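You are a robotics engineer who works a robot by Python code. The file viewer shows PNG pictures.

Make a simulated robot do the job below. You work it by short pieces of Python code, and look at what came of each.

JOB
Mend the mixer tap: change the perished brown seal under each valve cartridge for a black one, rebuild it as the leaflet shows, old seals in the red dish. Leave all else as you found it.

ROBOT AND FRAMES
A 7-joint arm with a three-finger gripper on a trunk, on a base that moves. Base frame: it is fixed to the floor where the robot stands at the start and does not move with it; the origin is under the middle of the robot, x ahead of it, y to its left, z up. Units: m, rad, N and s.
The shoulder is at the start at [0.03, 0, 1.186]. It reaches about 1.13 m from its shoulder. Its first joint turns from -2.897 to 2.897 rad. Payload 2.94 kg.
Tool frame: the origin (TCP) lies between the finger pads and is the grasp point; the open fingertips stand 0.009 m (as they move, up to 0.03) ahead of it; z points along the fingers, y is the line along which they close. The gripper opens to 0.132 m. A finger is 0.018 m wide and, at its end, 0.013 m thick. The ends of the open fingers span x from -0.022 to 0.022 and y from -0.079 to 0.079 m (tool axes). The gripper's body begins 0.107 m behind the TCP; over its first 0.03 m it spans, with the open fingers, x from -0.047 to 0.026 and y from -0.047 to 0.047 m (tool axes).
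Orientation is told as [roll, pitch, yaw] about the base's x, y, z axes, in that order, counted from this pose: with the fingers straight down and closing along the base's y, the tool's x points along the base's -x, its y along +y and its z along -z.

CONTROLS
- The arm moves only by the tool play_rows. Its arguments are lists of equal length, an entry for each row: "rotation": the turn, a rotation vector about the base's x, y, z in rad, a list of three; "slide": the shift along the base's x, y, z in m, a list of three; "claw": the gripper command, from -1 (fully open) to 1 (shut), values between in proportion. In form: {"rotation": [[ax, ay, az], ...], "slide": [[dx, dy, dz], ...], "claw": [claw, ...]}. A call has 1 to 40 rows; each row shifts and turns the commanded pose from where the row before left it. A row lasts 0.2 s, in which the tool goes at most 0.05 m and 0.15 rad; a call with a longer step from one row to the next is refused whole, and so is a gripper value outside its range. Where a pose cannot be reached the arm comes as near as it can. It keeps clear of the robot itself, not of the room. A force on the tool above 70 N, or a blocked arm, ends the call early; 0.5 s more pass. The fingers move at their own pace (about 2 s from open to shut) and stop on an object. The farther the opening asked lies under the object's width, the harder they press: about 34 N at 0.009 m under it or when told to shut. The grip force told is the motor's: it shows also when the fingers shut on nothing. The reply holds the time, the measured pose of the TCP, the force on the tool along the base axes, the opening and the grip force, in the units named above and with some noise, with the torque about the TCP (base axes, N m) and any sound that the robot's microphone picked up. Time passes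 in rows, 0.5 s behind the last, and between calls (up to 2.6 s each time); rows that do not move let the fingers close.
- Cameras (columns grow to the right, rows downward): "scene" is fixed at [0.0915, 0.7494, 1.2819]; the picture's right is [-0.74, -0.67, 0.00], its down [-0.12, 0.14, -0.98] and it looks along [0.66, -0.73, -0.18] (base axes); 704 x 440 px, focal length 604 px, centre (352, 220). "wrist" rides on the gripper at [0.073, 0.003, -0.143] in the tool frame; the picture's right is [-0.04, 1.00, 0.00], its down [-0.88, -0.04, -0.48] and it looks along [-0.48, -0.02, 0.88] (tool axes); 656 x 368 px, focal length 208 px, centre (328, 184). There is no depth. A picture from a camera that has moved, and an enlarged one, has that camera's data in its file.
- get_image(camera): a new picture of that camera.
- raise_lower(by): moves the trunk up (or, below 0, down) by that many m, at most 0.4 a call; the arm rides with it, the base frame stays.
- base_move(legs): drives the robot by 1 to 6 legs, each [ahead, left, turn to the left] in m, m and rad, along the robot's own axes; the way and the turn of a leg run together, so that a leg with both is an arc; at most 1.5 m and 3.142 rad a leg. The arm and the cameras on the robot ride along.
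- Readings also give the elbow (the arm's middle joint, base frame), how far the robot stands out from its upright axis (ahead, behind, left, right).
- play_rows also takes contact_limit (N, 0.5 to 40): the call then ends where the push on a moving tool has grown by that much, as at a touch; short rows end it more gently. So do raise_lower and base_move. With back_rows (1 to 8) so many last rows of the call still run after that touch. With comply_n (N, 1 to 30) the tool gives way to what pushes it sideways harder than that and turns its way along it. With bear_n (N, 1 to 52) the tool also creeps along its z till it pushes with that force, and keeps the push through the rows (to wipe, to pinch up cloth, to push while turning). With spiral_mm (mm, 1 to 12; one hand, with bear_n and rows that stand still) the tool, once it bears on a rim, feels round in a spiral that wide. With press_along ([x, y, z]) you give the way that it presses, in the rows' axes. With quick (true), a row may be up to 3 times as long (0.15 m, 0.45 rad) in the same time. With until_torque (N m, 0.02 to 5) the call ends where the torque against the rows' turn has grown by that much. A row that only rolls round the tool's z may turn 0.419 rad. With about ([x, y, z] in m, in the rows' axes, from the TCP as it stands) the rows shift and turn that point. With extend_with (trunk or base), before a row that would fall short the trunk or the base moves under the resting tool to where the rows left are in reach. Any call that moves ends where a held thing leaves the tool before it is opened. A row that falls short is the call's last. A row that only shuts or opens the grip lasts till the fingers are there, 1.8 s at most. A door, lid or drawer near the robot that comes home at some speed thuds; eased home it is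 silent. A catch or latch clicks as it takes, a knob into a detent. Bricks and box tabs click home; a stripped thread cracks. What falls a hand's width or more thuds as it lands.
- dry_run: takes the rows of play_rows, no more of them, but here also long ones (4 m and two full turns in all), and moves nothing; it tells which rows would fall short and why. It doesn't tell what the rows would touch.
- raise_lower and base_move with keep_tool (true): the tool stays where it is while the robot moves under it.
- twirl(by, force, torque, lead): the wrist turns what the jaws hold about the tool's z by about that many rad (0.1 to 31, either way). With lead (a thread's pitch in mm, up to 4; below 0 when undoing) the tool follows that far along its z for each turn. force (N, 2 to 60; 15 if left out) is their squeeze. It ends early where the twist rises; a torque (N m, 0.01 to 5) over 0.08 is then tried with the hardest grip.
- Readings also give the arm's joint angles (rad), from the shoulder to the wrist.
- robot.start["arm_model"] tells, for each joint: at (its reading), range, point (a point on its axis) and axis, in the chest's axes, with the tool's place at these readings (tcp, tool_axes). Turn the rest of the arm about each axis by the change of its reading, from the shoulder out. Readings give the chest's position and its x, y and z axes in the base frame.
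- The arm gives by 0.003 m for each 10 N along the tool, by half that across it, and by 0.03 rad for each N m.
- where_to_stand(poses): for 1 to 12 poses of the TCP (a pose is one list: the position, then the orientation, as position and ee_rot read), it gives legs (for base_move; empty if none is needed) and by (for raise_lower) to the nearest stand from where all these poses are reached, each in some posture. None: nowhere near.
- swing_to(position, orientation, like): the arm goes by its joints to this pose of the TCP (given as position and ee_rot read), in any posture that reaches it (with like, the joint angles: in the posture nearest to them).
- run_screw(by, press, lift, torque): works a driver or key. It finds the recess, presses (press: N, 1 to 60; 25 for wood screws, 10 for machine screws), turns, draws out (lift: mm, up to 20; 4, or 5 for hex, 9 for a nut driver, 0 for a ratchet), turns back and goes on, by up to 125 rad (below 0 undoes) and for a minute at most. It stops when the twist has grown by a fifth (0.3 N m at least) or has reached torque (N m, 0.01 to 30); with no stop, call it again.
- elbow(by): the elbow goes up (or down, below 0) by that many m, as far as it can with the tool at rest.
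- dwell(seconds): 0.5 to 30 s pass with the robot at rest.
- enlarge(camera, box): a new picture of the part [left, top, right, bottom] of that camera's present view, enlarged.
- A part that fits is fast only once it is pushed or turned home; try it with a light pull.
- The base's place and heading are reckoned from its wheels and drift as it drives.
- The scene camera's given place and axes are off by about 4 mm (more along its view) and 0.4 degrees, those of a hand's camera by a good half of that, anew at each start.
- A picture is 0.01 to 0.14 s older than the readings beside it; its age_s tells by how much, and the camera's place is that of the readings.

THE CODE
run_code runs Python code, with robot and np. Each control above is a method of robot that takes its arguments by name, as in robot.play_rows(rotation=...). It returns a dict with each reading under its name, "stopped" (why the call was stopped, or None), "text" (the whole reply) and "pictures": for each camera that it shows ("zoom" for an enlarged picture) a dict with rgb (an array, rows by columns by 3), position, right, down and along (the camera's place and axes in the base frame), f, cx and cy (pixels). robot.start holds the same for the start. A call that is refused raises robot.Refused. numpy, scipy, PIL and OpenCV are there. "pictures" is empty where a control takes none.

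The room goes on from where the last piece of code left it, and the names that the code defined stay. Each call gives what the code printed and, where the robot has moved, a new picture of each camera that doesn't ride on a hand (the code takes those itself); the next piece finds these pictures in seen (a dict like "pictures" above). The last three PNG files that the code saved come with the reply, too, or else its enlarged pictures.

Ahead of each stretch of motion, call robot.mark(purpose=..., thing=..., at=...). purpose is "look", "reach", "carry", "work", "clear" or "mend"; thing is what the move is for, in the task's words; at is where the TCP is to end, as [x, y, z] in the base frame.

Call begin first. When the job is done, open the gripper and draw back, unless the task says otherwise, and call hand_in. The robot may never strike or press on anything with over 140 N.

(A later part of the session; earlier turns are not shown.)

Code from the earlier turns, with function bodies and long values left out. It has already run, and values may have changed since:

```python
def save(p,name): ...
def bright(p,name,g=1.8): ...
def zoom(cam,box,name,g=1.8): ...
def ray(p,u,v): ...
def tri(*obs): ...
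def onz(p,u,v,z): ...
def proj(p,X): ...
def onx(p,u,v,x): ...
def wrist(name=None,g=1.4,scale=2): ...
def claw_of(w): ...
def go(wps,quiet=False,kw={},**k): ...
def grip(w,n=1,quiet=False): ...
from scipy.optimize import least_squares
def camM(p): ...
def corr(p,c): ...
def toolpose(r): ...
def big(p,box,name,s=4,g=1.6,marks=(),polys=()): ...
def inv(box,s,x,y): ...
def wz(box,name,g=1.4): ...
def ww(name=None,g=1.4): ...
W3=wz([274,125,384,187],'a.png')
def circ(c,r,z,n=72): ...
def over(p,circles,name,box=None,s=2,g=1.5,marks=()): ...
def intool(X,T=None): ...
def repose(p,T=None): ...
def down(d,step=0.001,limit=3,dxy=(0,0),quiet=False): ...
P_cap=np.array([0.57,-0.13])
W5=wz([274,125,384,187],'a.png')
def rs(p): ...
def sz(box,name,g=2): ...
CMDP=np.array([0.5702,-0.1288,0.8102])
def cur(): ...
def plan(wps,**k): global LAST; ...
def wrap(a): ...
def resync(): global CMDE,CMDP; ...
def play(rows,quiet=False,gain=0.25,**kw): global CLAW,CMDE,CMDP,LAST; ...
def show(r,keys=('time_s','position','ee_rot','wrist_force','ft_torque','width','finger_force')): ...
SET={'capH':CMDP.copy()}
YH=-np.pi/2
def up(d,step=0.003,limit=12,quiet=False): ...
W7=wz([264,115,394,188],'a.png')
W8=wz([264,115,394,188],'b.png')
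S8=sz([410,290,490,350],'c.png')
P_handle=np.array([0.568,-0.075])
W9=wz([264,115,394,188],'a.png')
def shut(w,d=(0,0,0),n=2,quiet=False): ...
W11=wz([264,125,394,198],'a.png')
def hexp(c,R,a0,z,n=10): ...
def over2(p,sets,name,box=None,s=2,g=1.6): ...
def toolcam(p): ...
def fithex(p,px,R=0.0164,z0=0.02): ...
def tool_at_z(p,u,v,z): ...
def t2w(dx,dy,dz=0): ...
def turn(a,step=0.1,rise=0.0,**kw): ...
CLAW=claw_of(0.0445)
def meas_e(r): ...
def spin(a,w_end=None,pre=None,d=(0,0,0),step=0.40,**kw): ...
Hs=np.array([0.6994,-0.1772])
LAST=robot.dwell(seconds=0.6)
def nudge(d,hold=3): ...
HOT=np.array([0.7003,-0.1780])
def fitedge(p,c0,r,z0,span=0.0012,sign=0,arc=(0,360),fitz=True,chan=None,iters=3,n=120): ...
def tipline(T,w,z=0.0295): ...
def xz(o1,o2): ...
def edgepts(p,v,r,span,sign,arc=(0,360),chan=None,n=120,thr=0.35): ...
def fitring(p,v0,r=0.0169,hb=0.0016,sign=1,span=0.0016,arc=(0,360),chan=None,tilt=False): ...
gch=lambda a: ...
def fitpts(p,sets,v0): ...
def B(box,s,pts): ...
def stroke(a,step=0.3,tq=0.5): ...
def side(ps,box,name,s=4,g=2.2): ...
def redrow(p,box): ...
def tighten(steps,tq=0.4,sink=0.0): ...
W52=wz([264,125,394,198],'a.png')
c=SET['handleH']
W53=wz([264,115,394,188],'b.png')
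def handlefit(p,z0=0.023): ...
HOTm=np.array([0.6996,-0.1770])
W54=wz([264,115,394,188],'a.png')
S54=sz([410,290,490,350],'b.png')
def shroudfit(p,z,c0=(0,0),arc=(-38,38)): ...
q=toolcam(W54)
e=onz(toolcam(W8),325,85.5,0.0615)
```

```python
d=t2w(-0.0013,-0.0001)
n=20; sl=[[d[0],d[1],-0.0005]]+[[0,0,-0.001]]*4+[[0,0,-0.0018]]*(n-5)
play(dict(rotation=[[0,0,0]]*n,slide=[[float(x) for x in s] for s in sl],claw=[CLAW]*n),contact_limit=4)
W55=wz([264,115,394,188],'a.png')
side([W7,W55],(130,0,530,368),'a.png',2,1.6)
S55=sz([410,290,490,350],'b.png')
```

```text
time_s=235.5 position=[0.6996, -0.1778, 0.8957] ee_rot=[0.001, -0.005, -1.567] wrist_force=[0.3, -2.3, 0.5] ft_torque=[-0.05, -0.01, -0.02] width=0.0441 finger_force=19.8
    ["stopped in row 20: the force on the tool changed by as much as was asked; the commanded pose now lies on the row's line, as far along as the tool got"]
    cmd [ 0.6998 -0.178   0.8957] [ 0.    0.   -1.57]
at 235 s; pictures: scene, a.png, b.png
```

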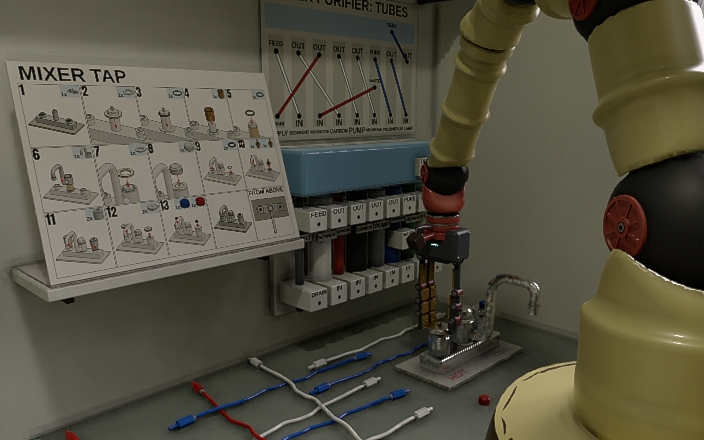

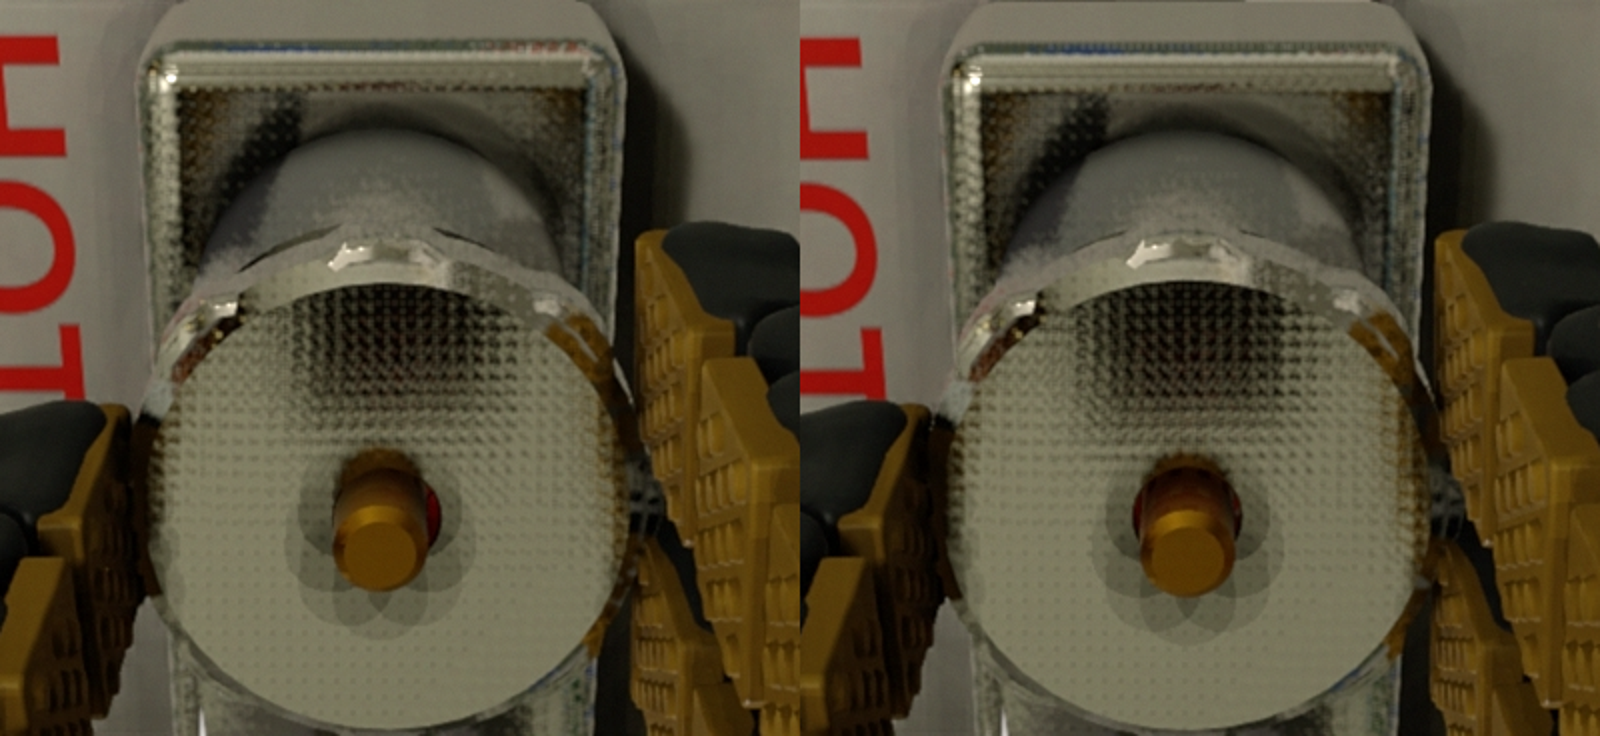

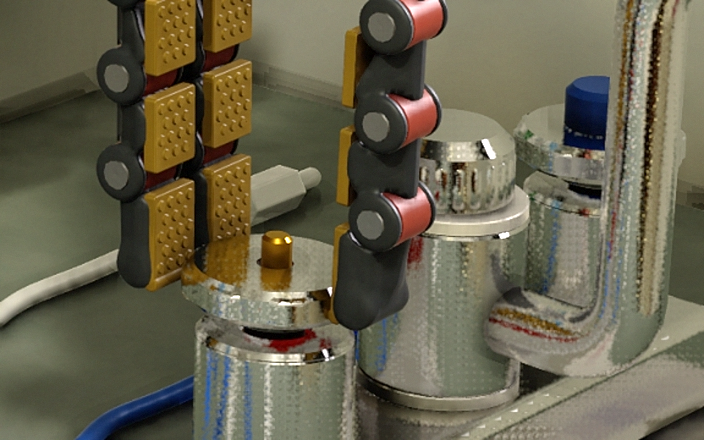

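```python
robot.mark(purpose='clear',thing='handle of the hot valve',at=[*HOT,0.93])
grip(0.058,quiet=True)
c=SET['capH']
robot.mark(purpose='reach',thing='red cap',at=c.tolist())
go([[*CMDP[:2],0.938],[0.62,-0.145,0.925],[*c[:2],0.875],c+[0,0,0.0006]],yaw=YH,w=0.033,w_span=(0.2,0.6),v=0.18,rnd=0.025)
W56=wz([274,125,384,187],'b.png')
side([W5,W56],(180,100,470,368),'b.png',2,1.8)
def redness(a): return (a[...,0]-a[...,1])/(a[...,0]+a[...,1]+10)*200
def blueness(a): return (a[...,2]-a[...,0])/(a[...,0]+a[...,2]+10)*200
def capfit(p,v0,chan=redness,arc=(0,360)): return fitring(p,v0,r=0.00995,hb=0.005,sign=-1,span=0.003,chan=chan,arc=arc)
print(capfit(W5,[0.0005,0.0005,0.0266],arc=[(-60,60),(120,240)]),capfit(W56,[0,0,0.0266]))
```

```text
time_s=238.7 position=[0.5709, -0.129, 0.81] ee_rot=[-0.002, 0.001, -1.567] wrist_force=[0.0, -0.3, 0.7] ft_torque=[-0.02, 0.02, -0.01] width=0.0332 finger_force=0.0
    cmd [ 0.5704 -0.1288  0.8106] [-0.    0.   -1.57]
(array([-0.0074 , -0.00079,  0.04326,  0.     ,  0.     ]), 77, 0.803) (array([-0.00213,  0.00136,  0.03408,  0.     ,  0.     ]), 118, 0.34)
at 239 s; pictures: scene, b.png
```

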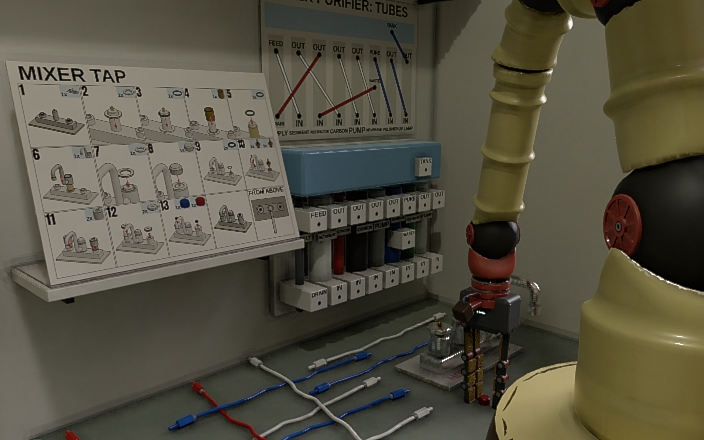

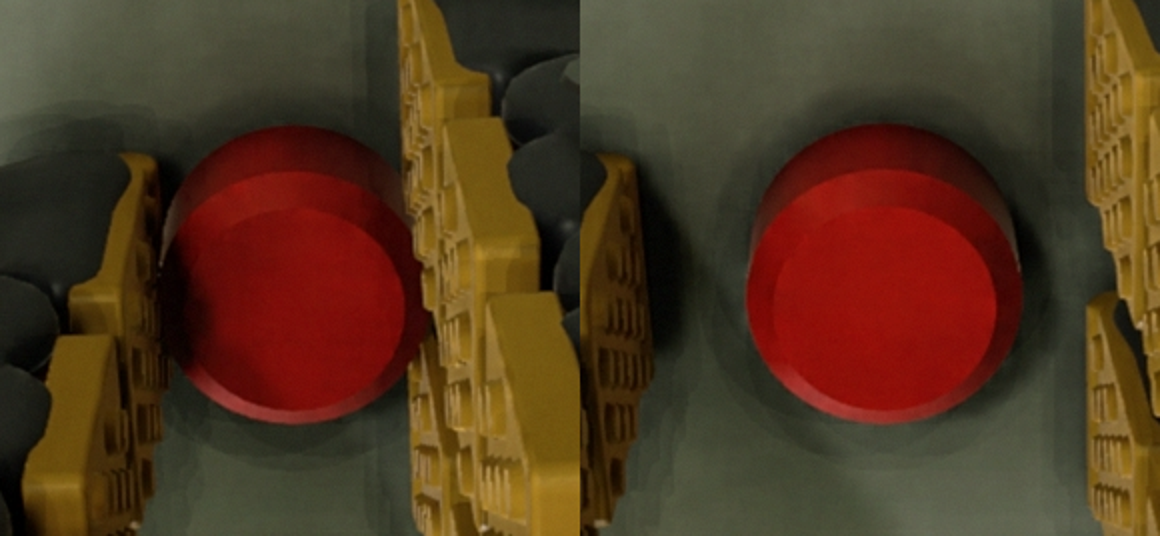

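```python
shut(0.011,t2w(0.0002,0.0006,0.0))
robot.mark(purpose='carry',thing='red cap',at=[*HOT,0.906])
HOTm=np.array([0.6996,-0.1778])
go([[*CMDP[:2],0.88],[0.62,-0.145,0.93],[*HOTm,0.943],[*HOTm,0.923]],yaw=YH,v=0.17,rnd=0.022)
W57=wz([274,125,384,187],'a.png')
big(W57,(150,20,500,328),'a.png',3,2.0)
S57=sz([415,300,470,340],'b.png')
```

```text
time_s=240.3 position=[0.5713, -0.1292, 0.8104] ee_rot=[-0.001, -0.003, -1.568] wrist_force=[-0.3, -0.7, 1.9] ft_torque=[0.0, 0.04, 0.0] width=0.0186 finger_force=22.9
    ['mean force: [-0.17, -0.42, 0.92]']
    cmd [ 0.571  -0.1286  0.8106] [-1.00e-03  0.00e+00 -1.57e+00]
time_s=242.8 position=[0.699, -0.1779, 0.9217] ee_rot=[-0.003, -0.001, -1.568] wrist_force=[0.1, 0.0, 0.5] ft_torque=[0.04, -0.03, 0.0] width=0.0186 finger_force=23.0
    cmd [ 0.6994 -0.1778  0.9227] [-1.00e-03 -0.00e+00 -1.57e+00]
at 243 s; pictures: scene, a.png, b.png
```

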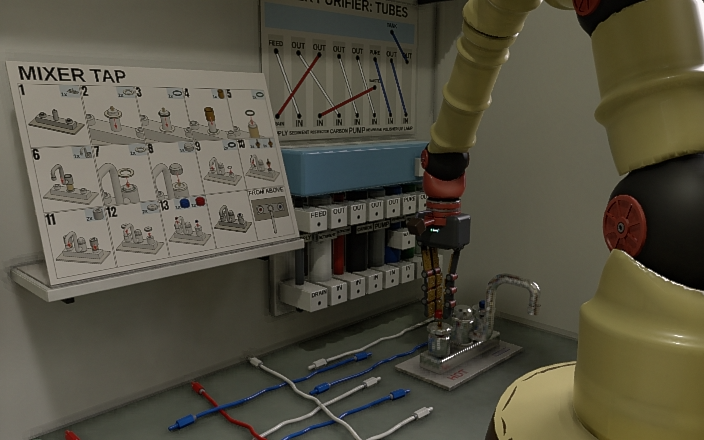

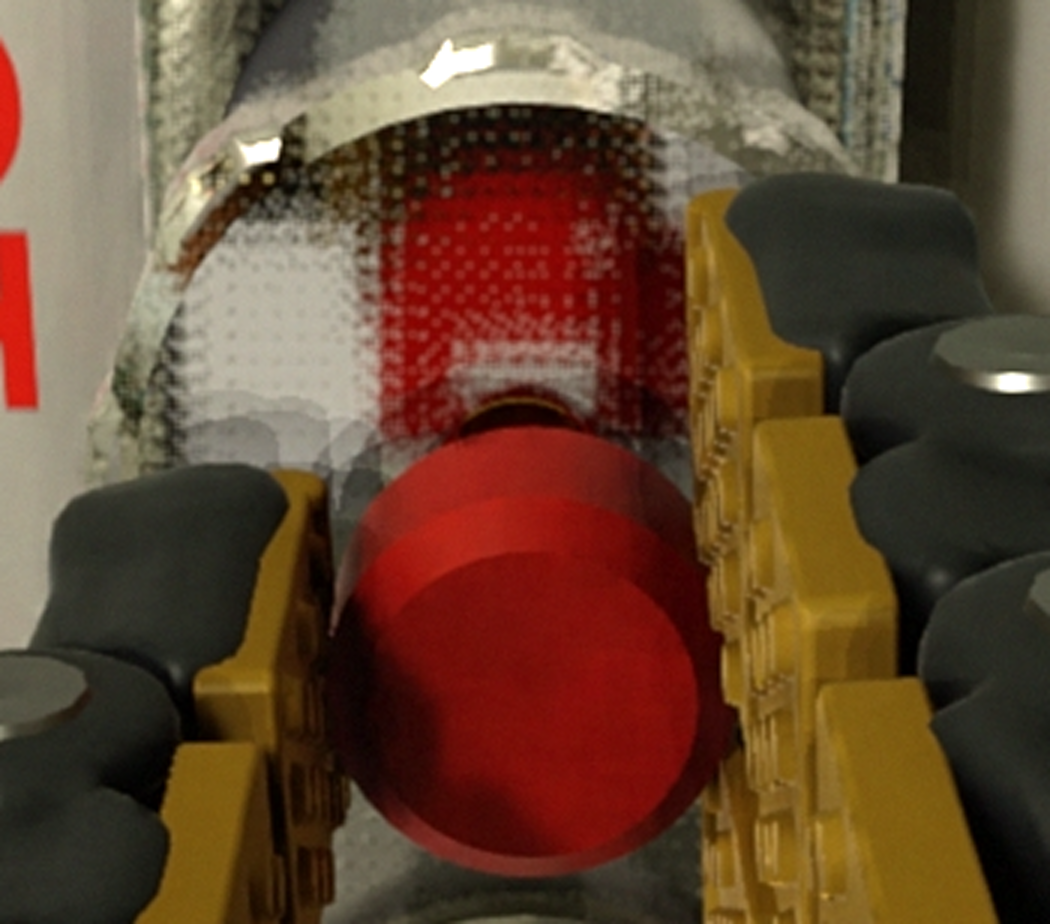

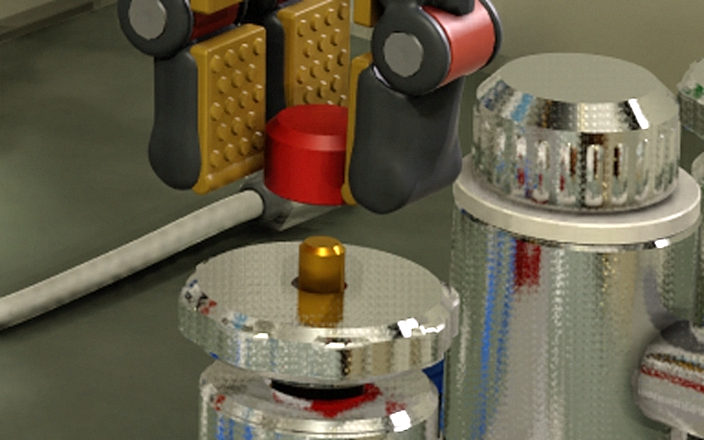

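```python
q=toolcam(W57)
def hfit(p,z,c0,r=0.0207,arc=(-35,25),sign=1):
    pts=edgepts(p,[c0[0],c0[1],z],r,0.001,sign,arc,n=240); q=toolcam(p); P=np.array([onz(q,*u,z) for u in pts])
    s=least_squares(lambda c:(np.hypot(P[:,0]-c[0],P[:,1]-c[1])-r)*1e3,c0,x_scale=1e-3,loss='cauchy',f_scale=0.1); return s.x.round(5),len(pts)
for z in (0.047,0.0485,0.05):
    e=onz(q,150+520/3,20+103/3,z); h=onz(q,150+518/3,20+397/3,z); print(z,'edge',e[0]-0.0207,'hole',h[:2]-[0.00465,0],hfit(W57,z,(e[0]-0.0207,0)))
print('cap',onz(q,150+530/3,20+704/3,0.0196))
Xc=[onx(S57,320,203,x) for x in (0.694,)]; print(Xc)
for zb in (0.890,0.892): print(zb,proj(S57,[Hs[0]-0.0055,Hs[1]+0.0083,zb]))
print(proj(S57,[*Hs,0.8745]),proj(S57,[*Hs,0.8815]),proj(S57,[*Hs,0.897]))
```

```text
0.047 edge 0.0015000000000000013 hole [0.00165 0.0003 ] (array([0.00152, 0.00026]), 40)
0.0485 edge 0.0011000000000000003 hole [0.00115 0.0003 ] (array([0.00114, 0.00026]), 40)
0.05 edge 0.0006999999999999992 hole [0.00065 0.0003 ] (array([0.00073, 0.00017]), 40)
cap [0.0005 0.0007 0.0196]
[array([ 0.694 , -0.1684,  0.8924])]
0.89 [321.62861193 215.79642596]
0.892 [321.94122841 204.67181636]
[319.83508348 281.36067297] [320.91618429 242.89112808] [323.31870709 157.40052621]
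at 243 s; pictures: none, as the robot has not moved
```

```python
robot.mark(purpose='work',thing='red cap (press home)',at=[*HOT,0.905])
d=t2w(0.0001,-0.0007)
n=19; sl=[[d[0],d[1],-0.001]]+[[0,0,-0.002]]*3+[[0,0,-0.001]]*(n-4)
play(dict(rotation=[[0,0,0]]*n,slide=[[float(x) for x in s] for s in sl],claw=[CLAW]*n),contact_limit=15)
W58=wz([274,125,384,187],'a.png')
S58=sz([415,300,470,340],'b.png')
print(proj(S58,[*Hs,0.8865]))
```

```text
time_s=246.8 position=[0.6994, -0.1783, 0.9053] ee_rot=[-0.003, 0.001, -1.568] wrist_force=[-0.9, 0.9, 8.5] ft_torque=[0.03, 0.14, 0.01] width=0.0186 finger_force=22.1
    ['heard: snap']
    cmd [ 0.6987 -0.1777  0.9007] [-1.00e-03 -0.00e+00 -1.57e+00]
[321.68988597 215.35997519]
at 247 s; pictures: scene, a.png, b.png
```

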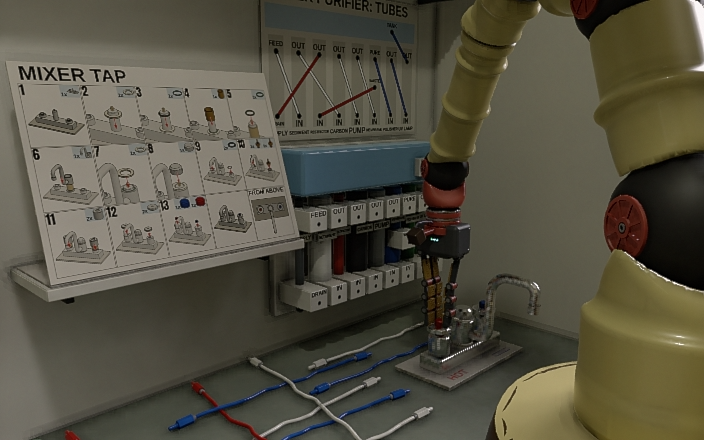

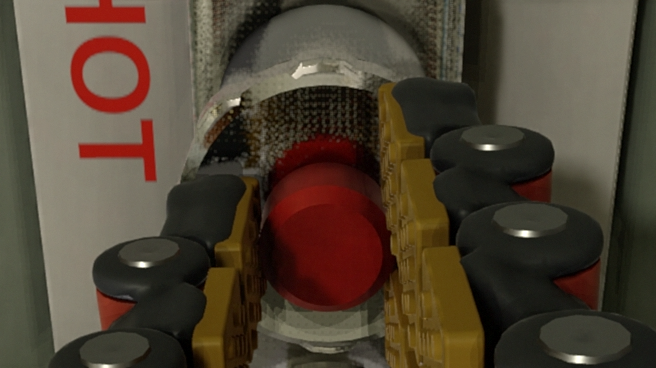

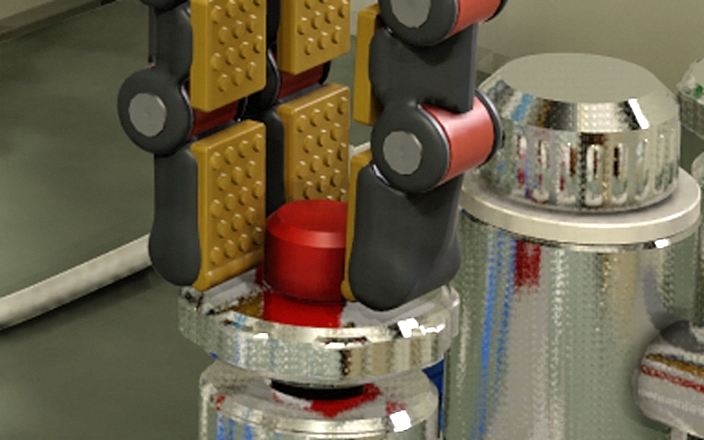

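```python
robot.mark(purpose='work',thing='red cap (light pull check)',at=[*HOT,0.907])
play(dict(rotation=[[0,0,0]]*7,slide=[[0,0,0.002]]*2+[[0,0,0.001]]*2+[[0,0,0]]*3,claw=[CLAW]*7),gain=0)
S59=sz([415,300,470,340],'b.png')
```

```text
time_s=248.3 position=[0.6994, -0.1783, 0.9054] ee_rot=[-0.001, -0.001, -1.566] wrist_force=[2.1, -3.5, -4.6] ft_torque=[-0.09, 0.01, -0.01] width=0.0186 finger_force=23.6
    ['mean force: [1.36, -3.5, -4.62]']
    cmd [ 0.6987 -0.1777  0.9067] [-1.00e-03 -0.00e+00 -1.57e+00]
at 248 s; pictures: scene, b.png
```

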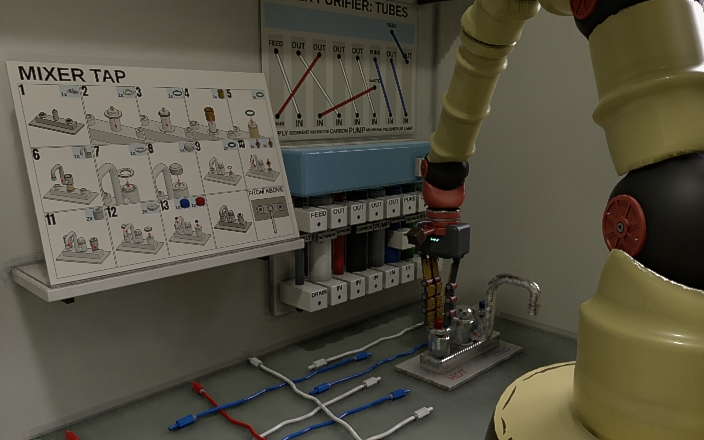

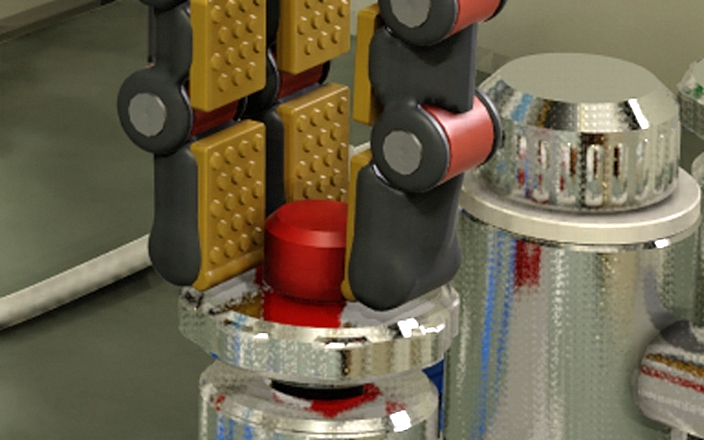

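```python
COLD=np.array([0.6936,-0.3297])
robot.mark(purpose='clear',thing='red cap',at=[*HOT,0.94])
grip(0.033,quiet=True)
robot.mark(purpose='reach',thing='blue cap of the cold valve',at=[*COLD,0.906])
rows=plan([[*CMDP[:2],0.945],[0.706,-0.255,0.947],[*COLD,0.945],[*COLD,0.925]],yaw=YH,v=0.16,rnd=0.02)
print(robot.dry_run(**rows)['text']); play(rows)
W60=wz([274,120,384,182],'a.png')
over(W60,[(COLD,0.008,0.8865),(COLD,0.01,0.8845),(COLD,0.01,0.8745),(COLD,0.0207,0.8745)],'a.png',box=(150,40,500,368),s=3,g=1.8)
S60=sz([415,280,505,350],'b.png')
```

```text
every row is in reach
time_s=252.3 position=[0.6908, -0.3285, 0.9275] ee_rot=[0.004, 0.001, -1.568] wrist_force=[-0.4, -0.9, 0.6] ft_torque=[0.03, 0.04, -0.01] width=0.0329 finger_force=0.0
    cmd [ 0.6929 -0.3294  0.9256] [ 1.00e-03  0.00e+00 -1.57e+00]
at 252 s; pictures: scene, a.png, b.png
```

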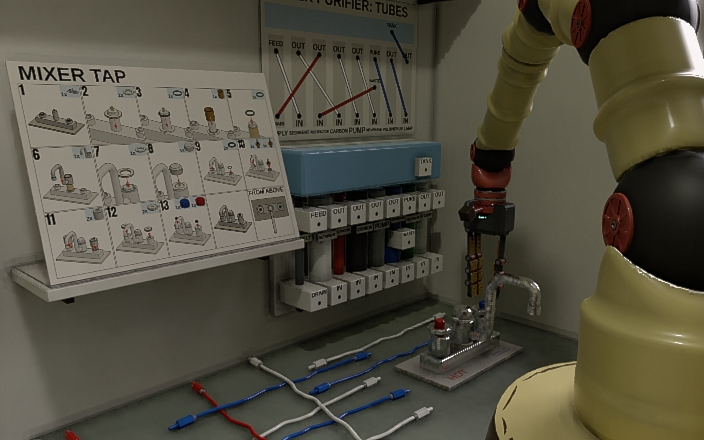

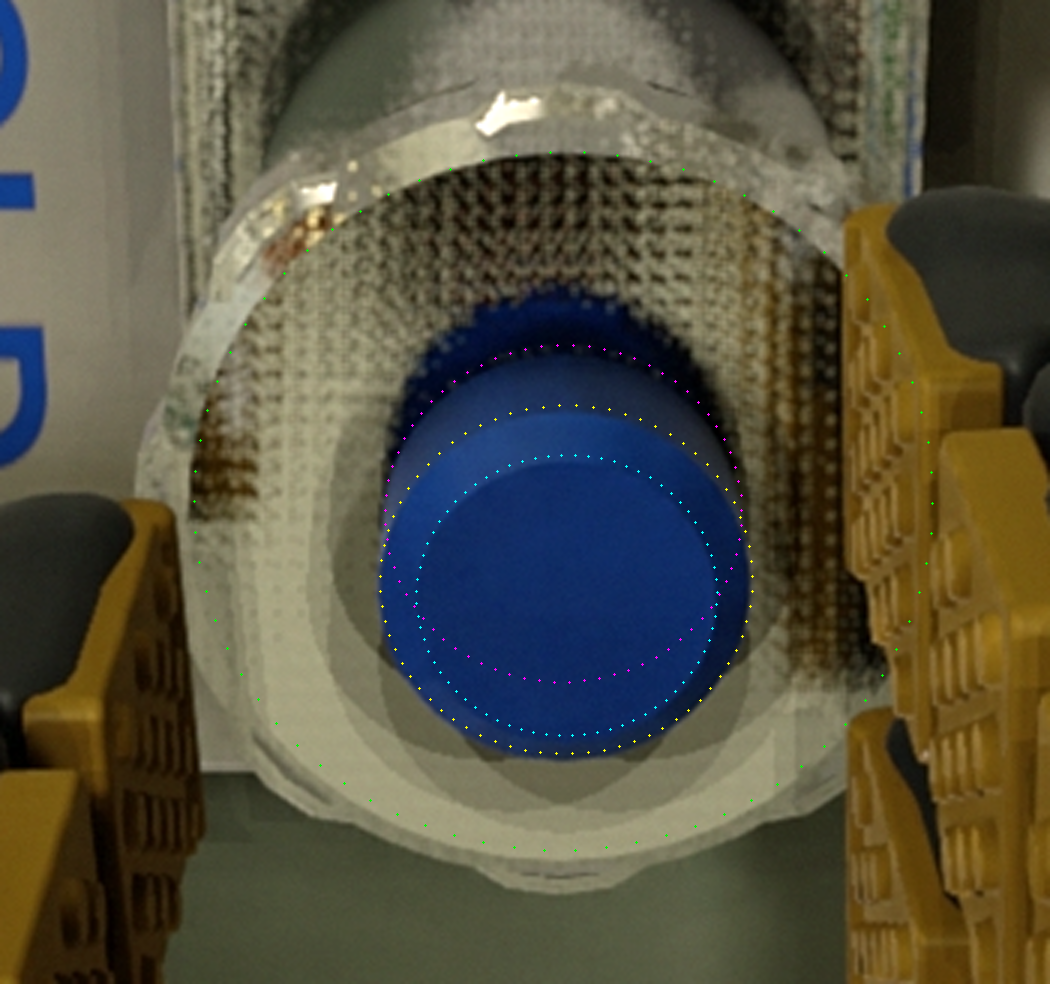

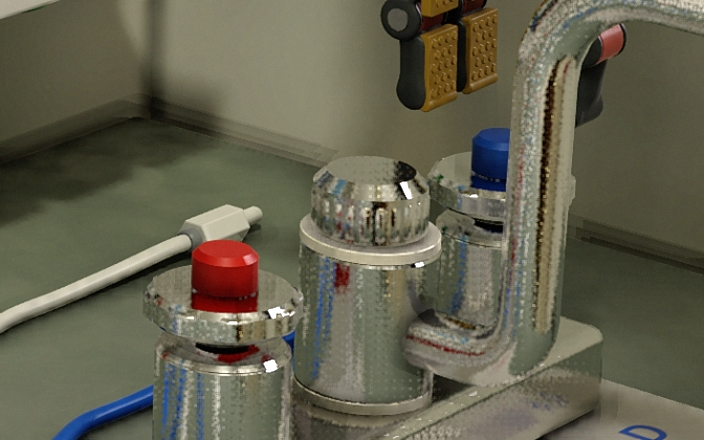

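```python
COLD=np.array([0.6936,-0.3299])
go([[*(COLD+[0.0004,-0.0002]),0.9066]],yaw=YH,w=0.03,v=0.05)
W61=wz([274,125,384,187],'a.png')
over(W61,[(COLD,0.008,0.8865),(COLD,0.01,0.8845),(COLD,0.01,0.8745),(COLD,0.0207,0.8745)],'a.png',box=(150,40,500,368),s=3,g=1.8)
S61=sz([455,280,510,330],'b.png')
```

```text
time_s=253.2 position=[0.6922, -0.3308, 0.9067] ee_rot=[0.004, 0.001, -1.568] wrist_force=[-0.4, 0.1, 0.2] ft_torque=[0.0, 0.03, 0.01] width=0.0299 finger_force=0.1
    cmd [ 0.6936 -0.3303  0.9066] [ 1.00e-03  0.00e+00 -1.57e+00]
at 253 s; pictures: scene, a.png, b.png
```

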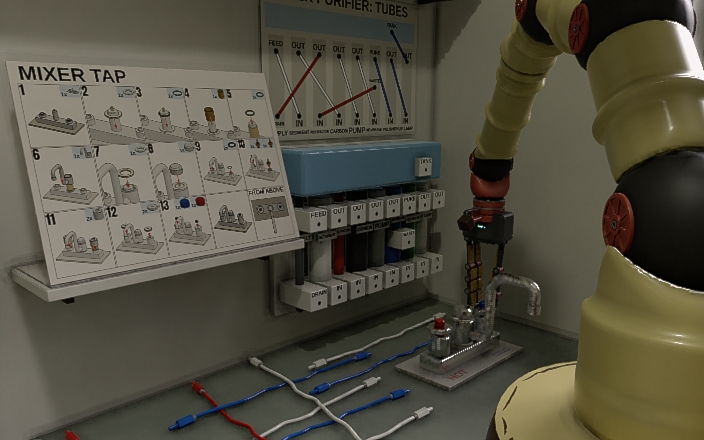

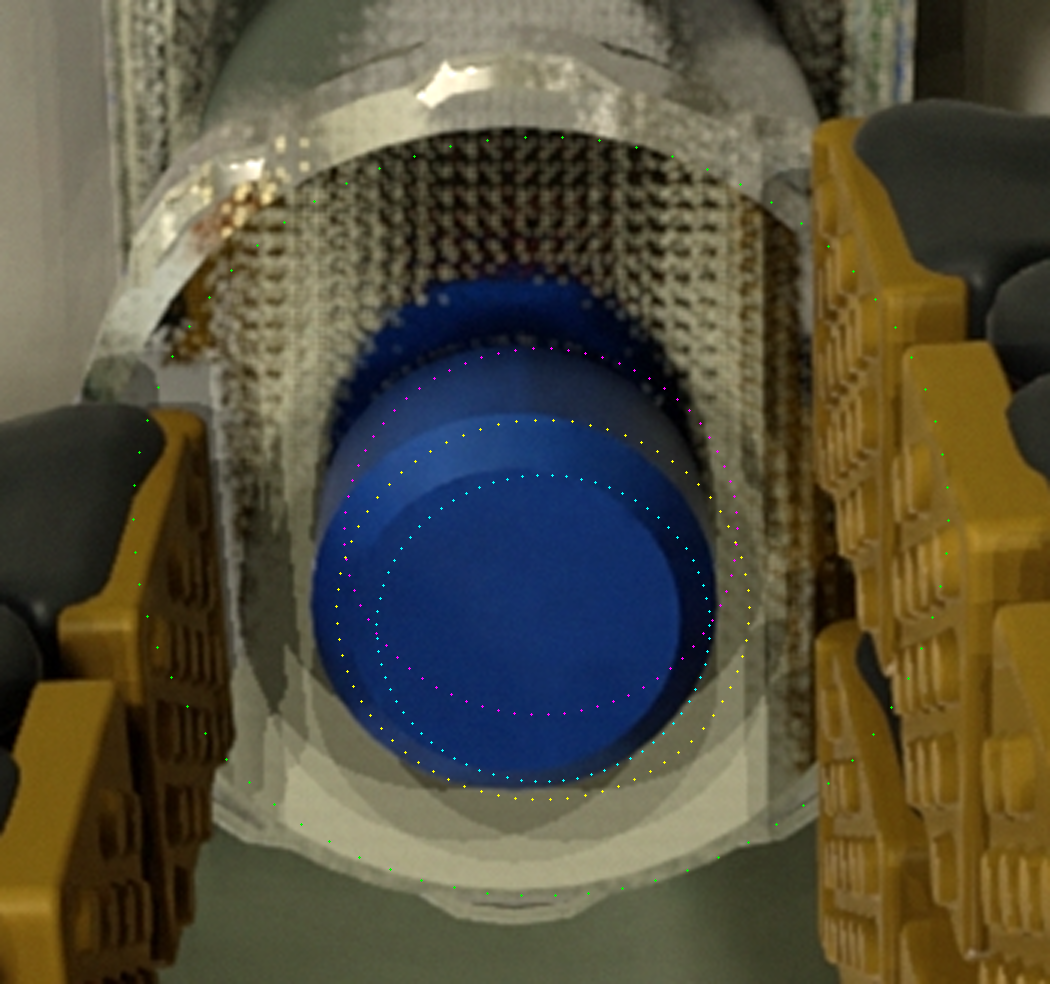

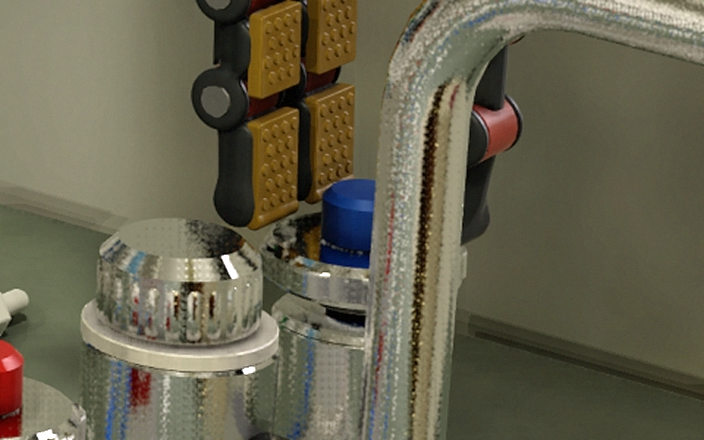

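```python
def ell(l,r_,t,b):
    cx,cy=(l+r_)/2,(t+b)/2; a=np.radians([0,90,180,270]); return [(cx+(r_-l)/2*np.cos(x),cy+(b-t)/2*np.sin(x)) for x in a]
print('blue',fitpts(W61,[(B((150,40),3,ell(313,716,414,788)),0.00995,0)],[0,0,0.022]))
print('red W3 (TCP .9073)',fitpts(W3,[(B((150,60),3,ell(314,719,403,776)),0.00995,0)],[0,0,0.022]))
print('red W56',fitpts(W56,[(B((180,100),2,ell(747-580,1022-580,169,423)),0.00995,0)],[0,0,0.022]))
print(fitedge(W61,[0.001,0],0.0207,0.033,span=0.001,sign=1,arc=(-40,30)), )
over2(S61,[tipline(toolpose(LAST),0.03),circ(COLD,0.008,0.8865),circ(COLD,0.0207,0.8745)],'b.png',box=(200,150,420,320),s=4,g=2.4)
```

```text
blue (array([ 0.00028, -0.0001 ,  0.02483]), np.float64(0.04))
red W3 (TCP .9073) (array([-1.480e-03, -7.000e-05,  2.294e-02]), np.float64(0.03))
red W56 (array([0.00085, 0.00148, 0.02056]), np.float64(0.03))
(array([ 0.00134, -0.00013,  0.03246]), 120, 0.033)
at 253 s; pictures: b.png
```

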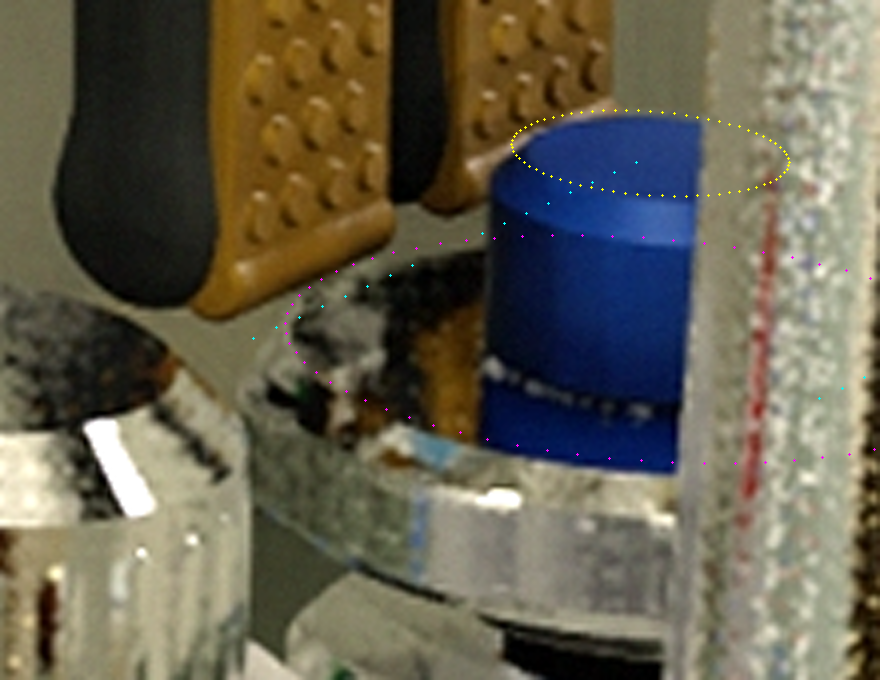

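```python
shut(0.011,t2w(0.0003,-0.0002,0.0012))
G=np.array(LAST['position'])
robot.mark(purpose='work',thing='blue cap (pull off)',at=[*COLD,0.925])
up(0.018,step=0.003,limit=15)
W62=wz([274,125,384,187],'a.png')
S62=sz([455,280,510,330],'b.png')
```

```text
time_s=254.5 position=[0.692, -0.3312, 0.9055] ee_rot=[-0.003, 0.005, -1.568] wrist_force=[-4.3, 0.0, -0.6] ft_torque=[-0.05, 0.11, 0.0] width=0.0186 finger_force=24.2
    ['mean force: [-3.45, -0.58, -0.03]']
    cmd [ 0.6934 -0.33    0.9054] [ 1.00e-03  0.00e+00 -1.57e+00]
time_s=256.0 position=[0.694, -0.3291, 0.9238] ee_rot=[0.001, 0.003, -1.567] wrist_force=[0.7, -0.2, -0.6] ft_torque=[-0.01, -0.04, -0.02] width=0.0186 finger_force=23.7
    ['heard: pop']
    cmd [ 0.6935 -0.3298  0.9235] [ 1.000e-03  1.000e-03 -1.569e+00]
at 256 s; pictures: scene, a.png, b.png
```

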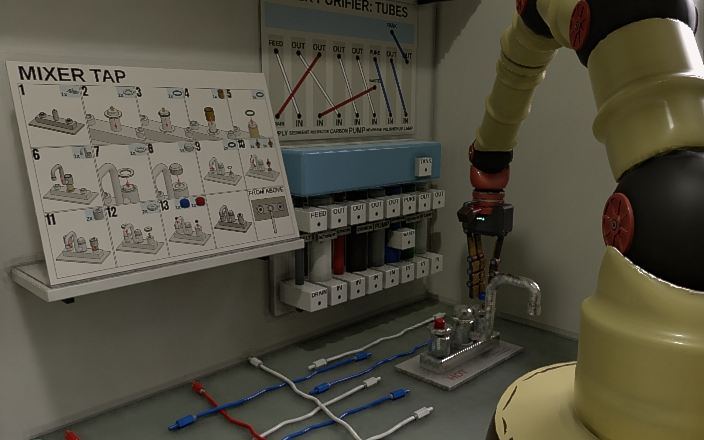

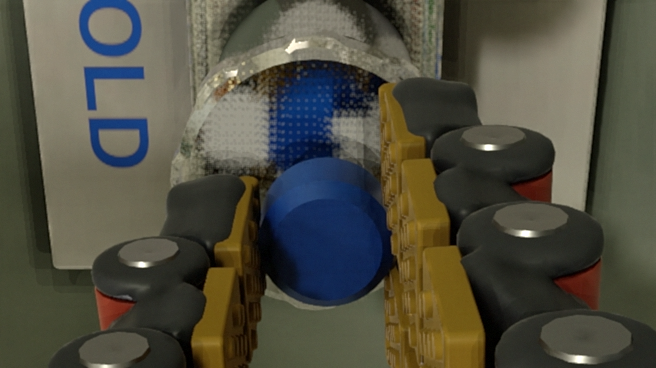

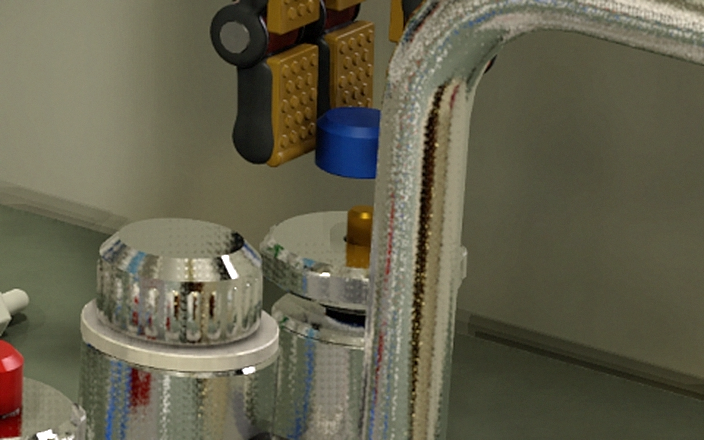

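```python
COLD=np.array([0.6928,-0.3303])
def way_out(z,P,zpre,zmid=0.89): return [[*CMDP[:2],z],[0.714,-0.255,z],[0.68,-0.16,z],[*P,max(zmid,z-0.04)],[*P,zpre]]
def way_in(z,zend,xy=None,zup=None):
    xy=COLD if xy is None else xy
    return [[*CMDP[:2],zup or z-0.04],[0.68,-0.16,z],[0.714,-0.255,z],[*xy,z],[*xy,zend]]
robot.mark(purpose='carry',thing='blue cap',at=[*P_cap,0.811])
go(way_out(0.947,P_cap,0.817),yaw=YH,v=0.2,rnd=0.03)
r=down(0.014,step=0.0012,limit=3)
SET['capC']=CMDP.copy(); W63=wz([274,125,384,187],'b.png')
if r['stopped']:
    robot.mark(purpose='clear',thing='blue cap',at=[*CMDP[:2],0.86])
    grip(0.032,quiet=True)
    robot.mark(purpose='reach',thing='handle of the cold valve',at=[*COLD,0.896])
    go(way_in(0.945,0.8965),yaw=YH,w=0.058,w_span=(0.1,0.4),v=0.2,rnd=0.028)
    W64=wz([264,115,394,188],'a.png')
    side([W7,W64],(130,0,530,368),'a.png',2,1.6)
    print(fitedge(W7,[0.0006,0],0.0207,0.023,span=0.001,sign=1,arc=(-40,30)))
```

```text
time_s=259.0 position=[0.5674, -0.1306, 0.8171] ee_rot=[-0.002, 0.002, -1.568] wrist_force=[0.5, 0.1, 0.3] ft_torque=[0.02, 0.0, 0.0] width=0.0186 finger_force=23.6
    cmd [ 0.5694 -0.1301  0.817 ] [-0.    0.   -1.57]
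time_s=260.8 position=[0.5708, -0.1302, 0.8115] ee_rot=[-0.002, 0.004, -1.568] wrist_force=[0.2, 0.8, 0.1] ft_torque=[0.01, 0.0, -0.01] width=0.0186 finger_force=23.6
    ["stopped in row 7: the force on the tool changed by as much as was asked; the commanded pose now lies on the row's line, as far along as the tool got"]
    cmd [ 0.5694 -0.1301  0.8115] [-1.00e-03  1.00e-03 -1.57e+00]
time_s=264.7 position=[0.6918, -0.3312, 0.8975] ee_rot=[-0.002, -0.001, -1.572] wrist_force=[-1.0, 0.6, 1.0] ft_torque=[-0.01, 0.0, -0.02] width=0.0583 finger_force=0.0
    cmd [ 0.6926 -0.3305  0.8968] [-0.    -0.    -1.571]
(array([0.00174, 0.00018, 0.01927]), 116, 0.051)
at 265 s; pictures: scene, b.png, a.png
```

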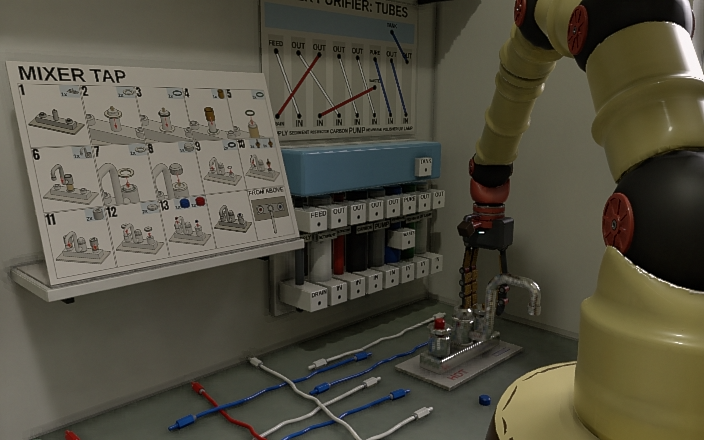

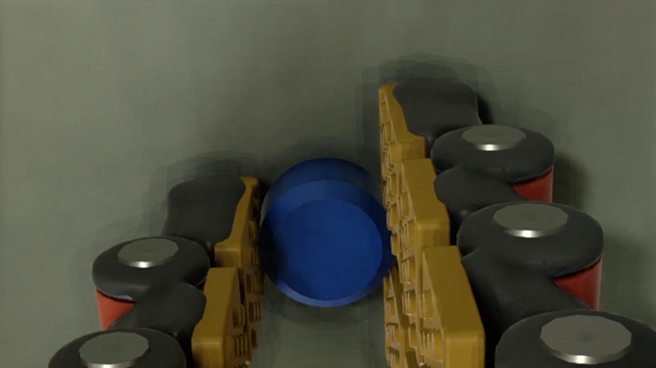

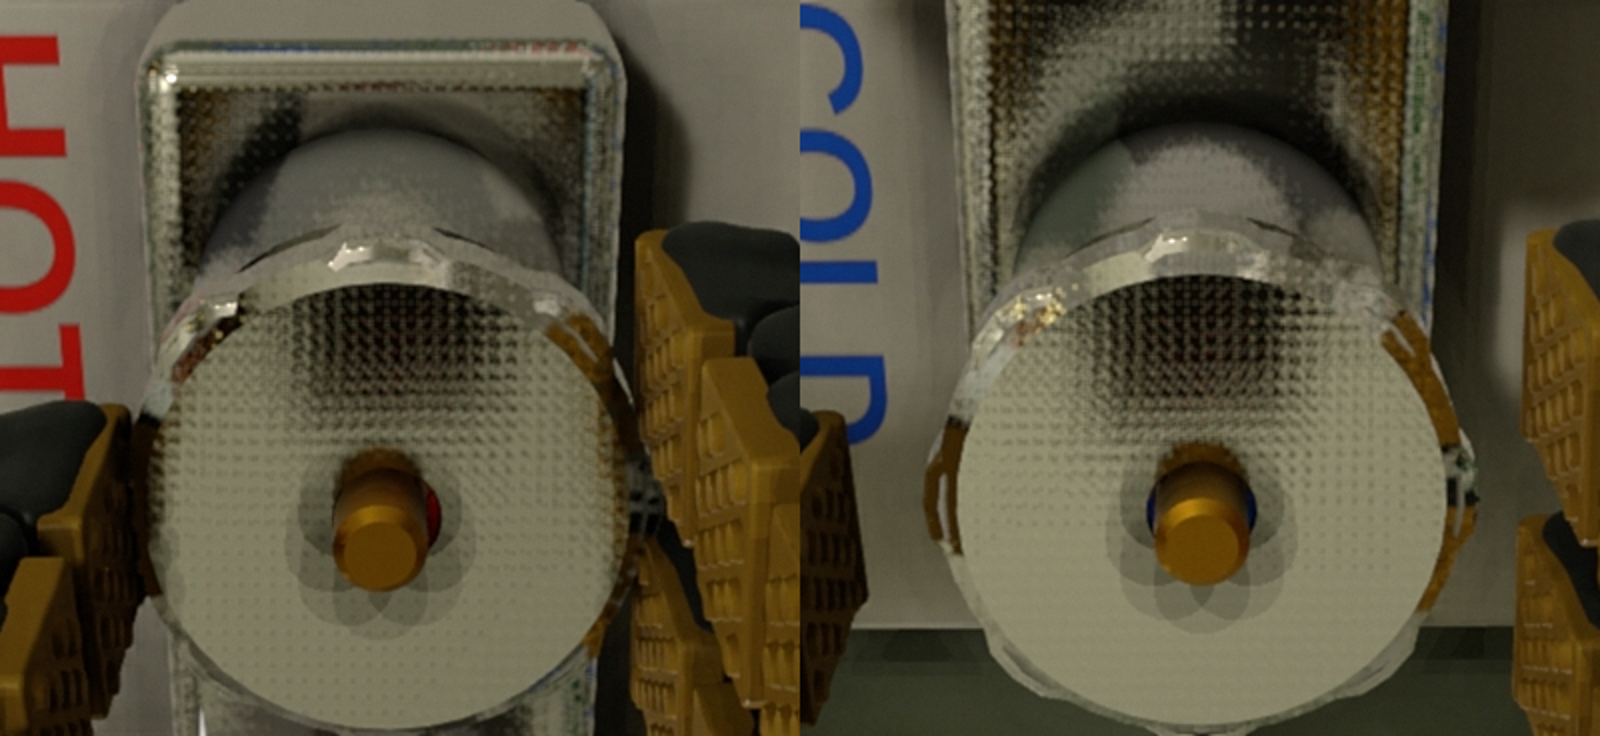

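```python
shut(0.038,t2w(0.0005,0.0009,0.0))
W65=wz([264,115,394,188],'a.png')
robot.mark(purpose='work',thing='handle of the cold valve (draw off the stem)',at=[*COLD,0.925])
r=up(0.027,step=0.0045,limit=15)
W66=wz([264,115,394,188],'a.png'); S66=sz([455,280,510,330],'b.png')
if not r['stopped'] and r['width']>0.042:
    robot.mark(purpose='carry',thing='handle of the cold valve',at=[*P_handle,0.817])
    go(way_out(0.953,P_handle,0.823),yaw=YH,v=0.2,rnd=0.025)
    r=down(0.014,step=0.0012,limit=3)
    SET['handleC']=CMDP.copy(); W67=wz([264,115,394,188],'c.png')
```

```text
time_s=266.1 position=[0.6929, -0.3306, 0.8967] ee_rot=[-0.004, -0.001, -1.572] wrist_force=[0.2, 0.1, 0.3] ft_torque=[-0.02, 0.0, -0.01] width=0.044 finger_force=19.8
    ['mean force: [0.0, 0.07, -0.18]']
    cmd [ 0.6935 -0.33    0.8967] [-1.000e-03 -0.000e+00 -1.571e+00]
time_s=267.7 position=[0.6944, -0.3296, 0.9233] ee_rot=[-0.004, -0.001, -1.572] wrist_force=[-0.9, -1.4, -0.6] ft_torque=[0.0, -0.05, 0.0] width=0.044 finger_force=20.1
    cmd [ 0.6937 -0.3299  0.9236] [-1.000e-03 -0.000e+00 -1.571e+00]
time_s=270.9 position=[0.5669, -0.0744, 0.8244] ee_rot=[-0.004, -0.001, -1.572] wrist_force=[-0.2, -0.7, -0.1] ft_torque=[-0.02, 0.02, 0.03] width=0.044 finger_force=19.6
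    cmd [ 0.5677 -0.0748  0.8234] [-1.000e-03 -0.000e+00 -1.571e+00]
time_s=273.1 position=[0.5693, -0.0751, 0.8156] ee_rot=[-0.004, 0.001, -1.572] wrist_force=[-0.2, -0.5, -0.5] ft_torque=[-0.01, 0.0, 0.0] width=0.044 finger_force=20.0
    ["stopped in row 8: the force on the tool changed by as much as was asked; the commanded pose now lies on the row's line, as far along as the tool got"]
    cmd [ 0.5677 -0.0748  0.8156] [-1.000e-03 -0.000e+00 -1.571e+00]
at 273 s; pictures: scene, a.png, b.png, c.png
```

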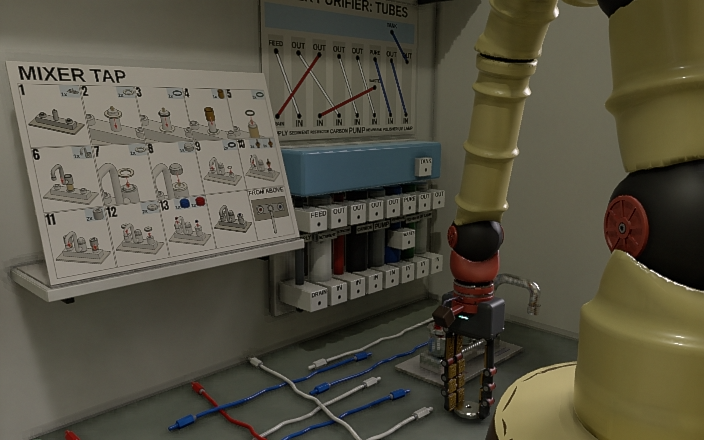

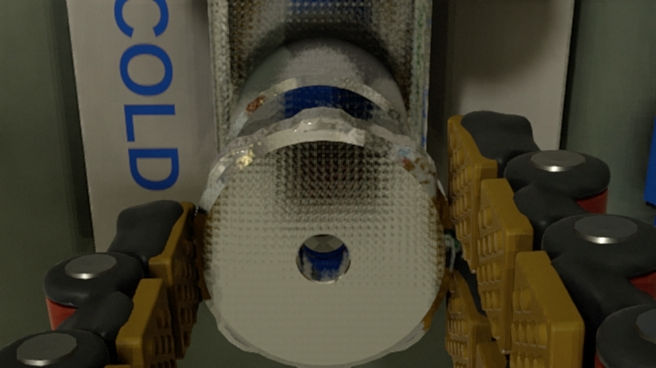

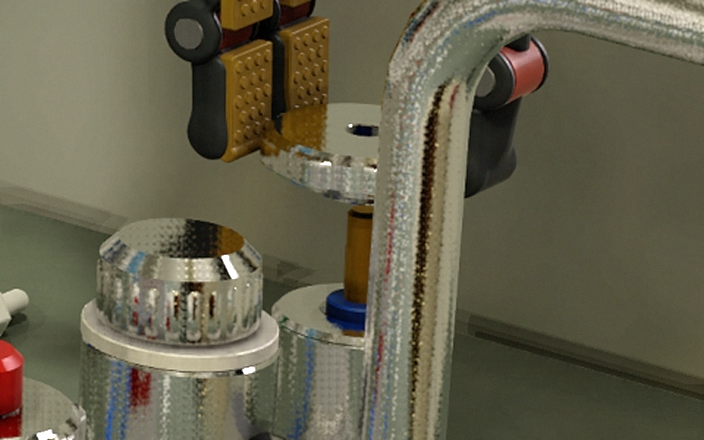

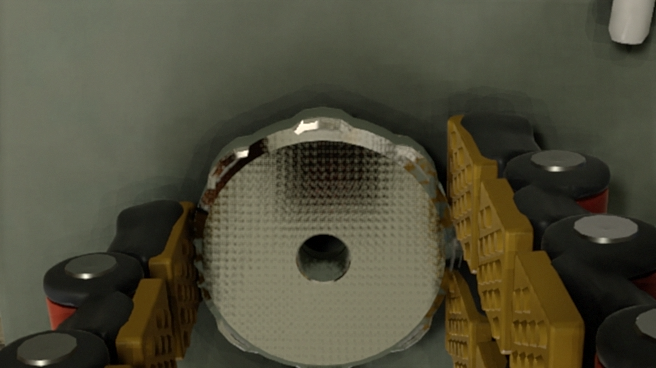

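```python
COLD=np.array([0.6932,-0.3302])
robot.mark(purpose='clear',thing='handle of the cold valve',at=[*CMDP[:2],0.86])
grip(0.056,quiet=True)
robot.mark(purpose='reach',thing='shroud of the cold valve',at=[*COLD,0.868])
go(way_in(0.945,0.8685),yaw=YH,v=0.2,rnd=0.028)
W68=wz([264,125,394,198],'a.png')
side([W11,W68],(130,30,530,368),'a.png',2,1.6)
def stemfit(p,z,c0=(0,0)): return fitedge(p,c0,0.004,z,span=0.002,sign=0,fitz=False,arc=(100,260),chan=lambda a:(a[...,0]-a[...,2])/(a[...,0]+a[...,2]+10)*200,iters=4)
print(stemfit(W11,-0.0112),stemfit(W68,LAST['position'][2]-0.8805))
```

```text
time_s=277.4 position=[0.6927, -0.3313, 0.869] ee_rot=[0.003, -0.001, -1.57] wrist_force=[0.5, -0.2, 0.2] ft_torque=[0.02, 0.01, -0.01] width=0.0566 finger_force=0.0
    cmd [ 0.6931 -0.3305  0.8686] [ 1.000e-03 -0.000e+00 -1.571e+00]
(array([-0.00111,  0.00014,  0.00388]), 120, 0.002) (array([ 0.00203, -0.00064,  0.00388]), 120, 0.003)
at 277 s; pictures: scene, a.png
```

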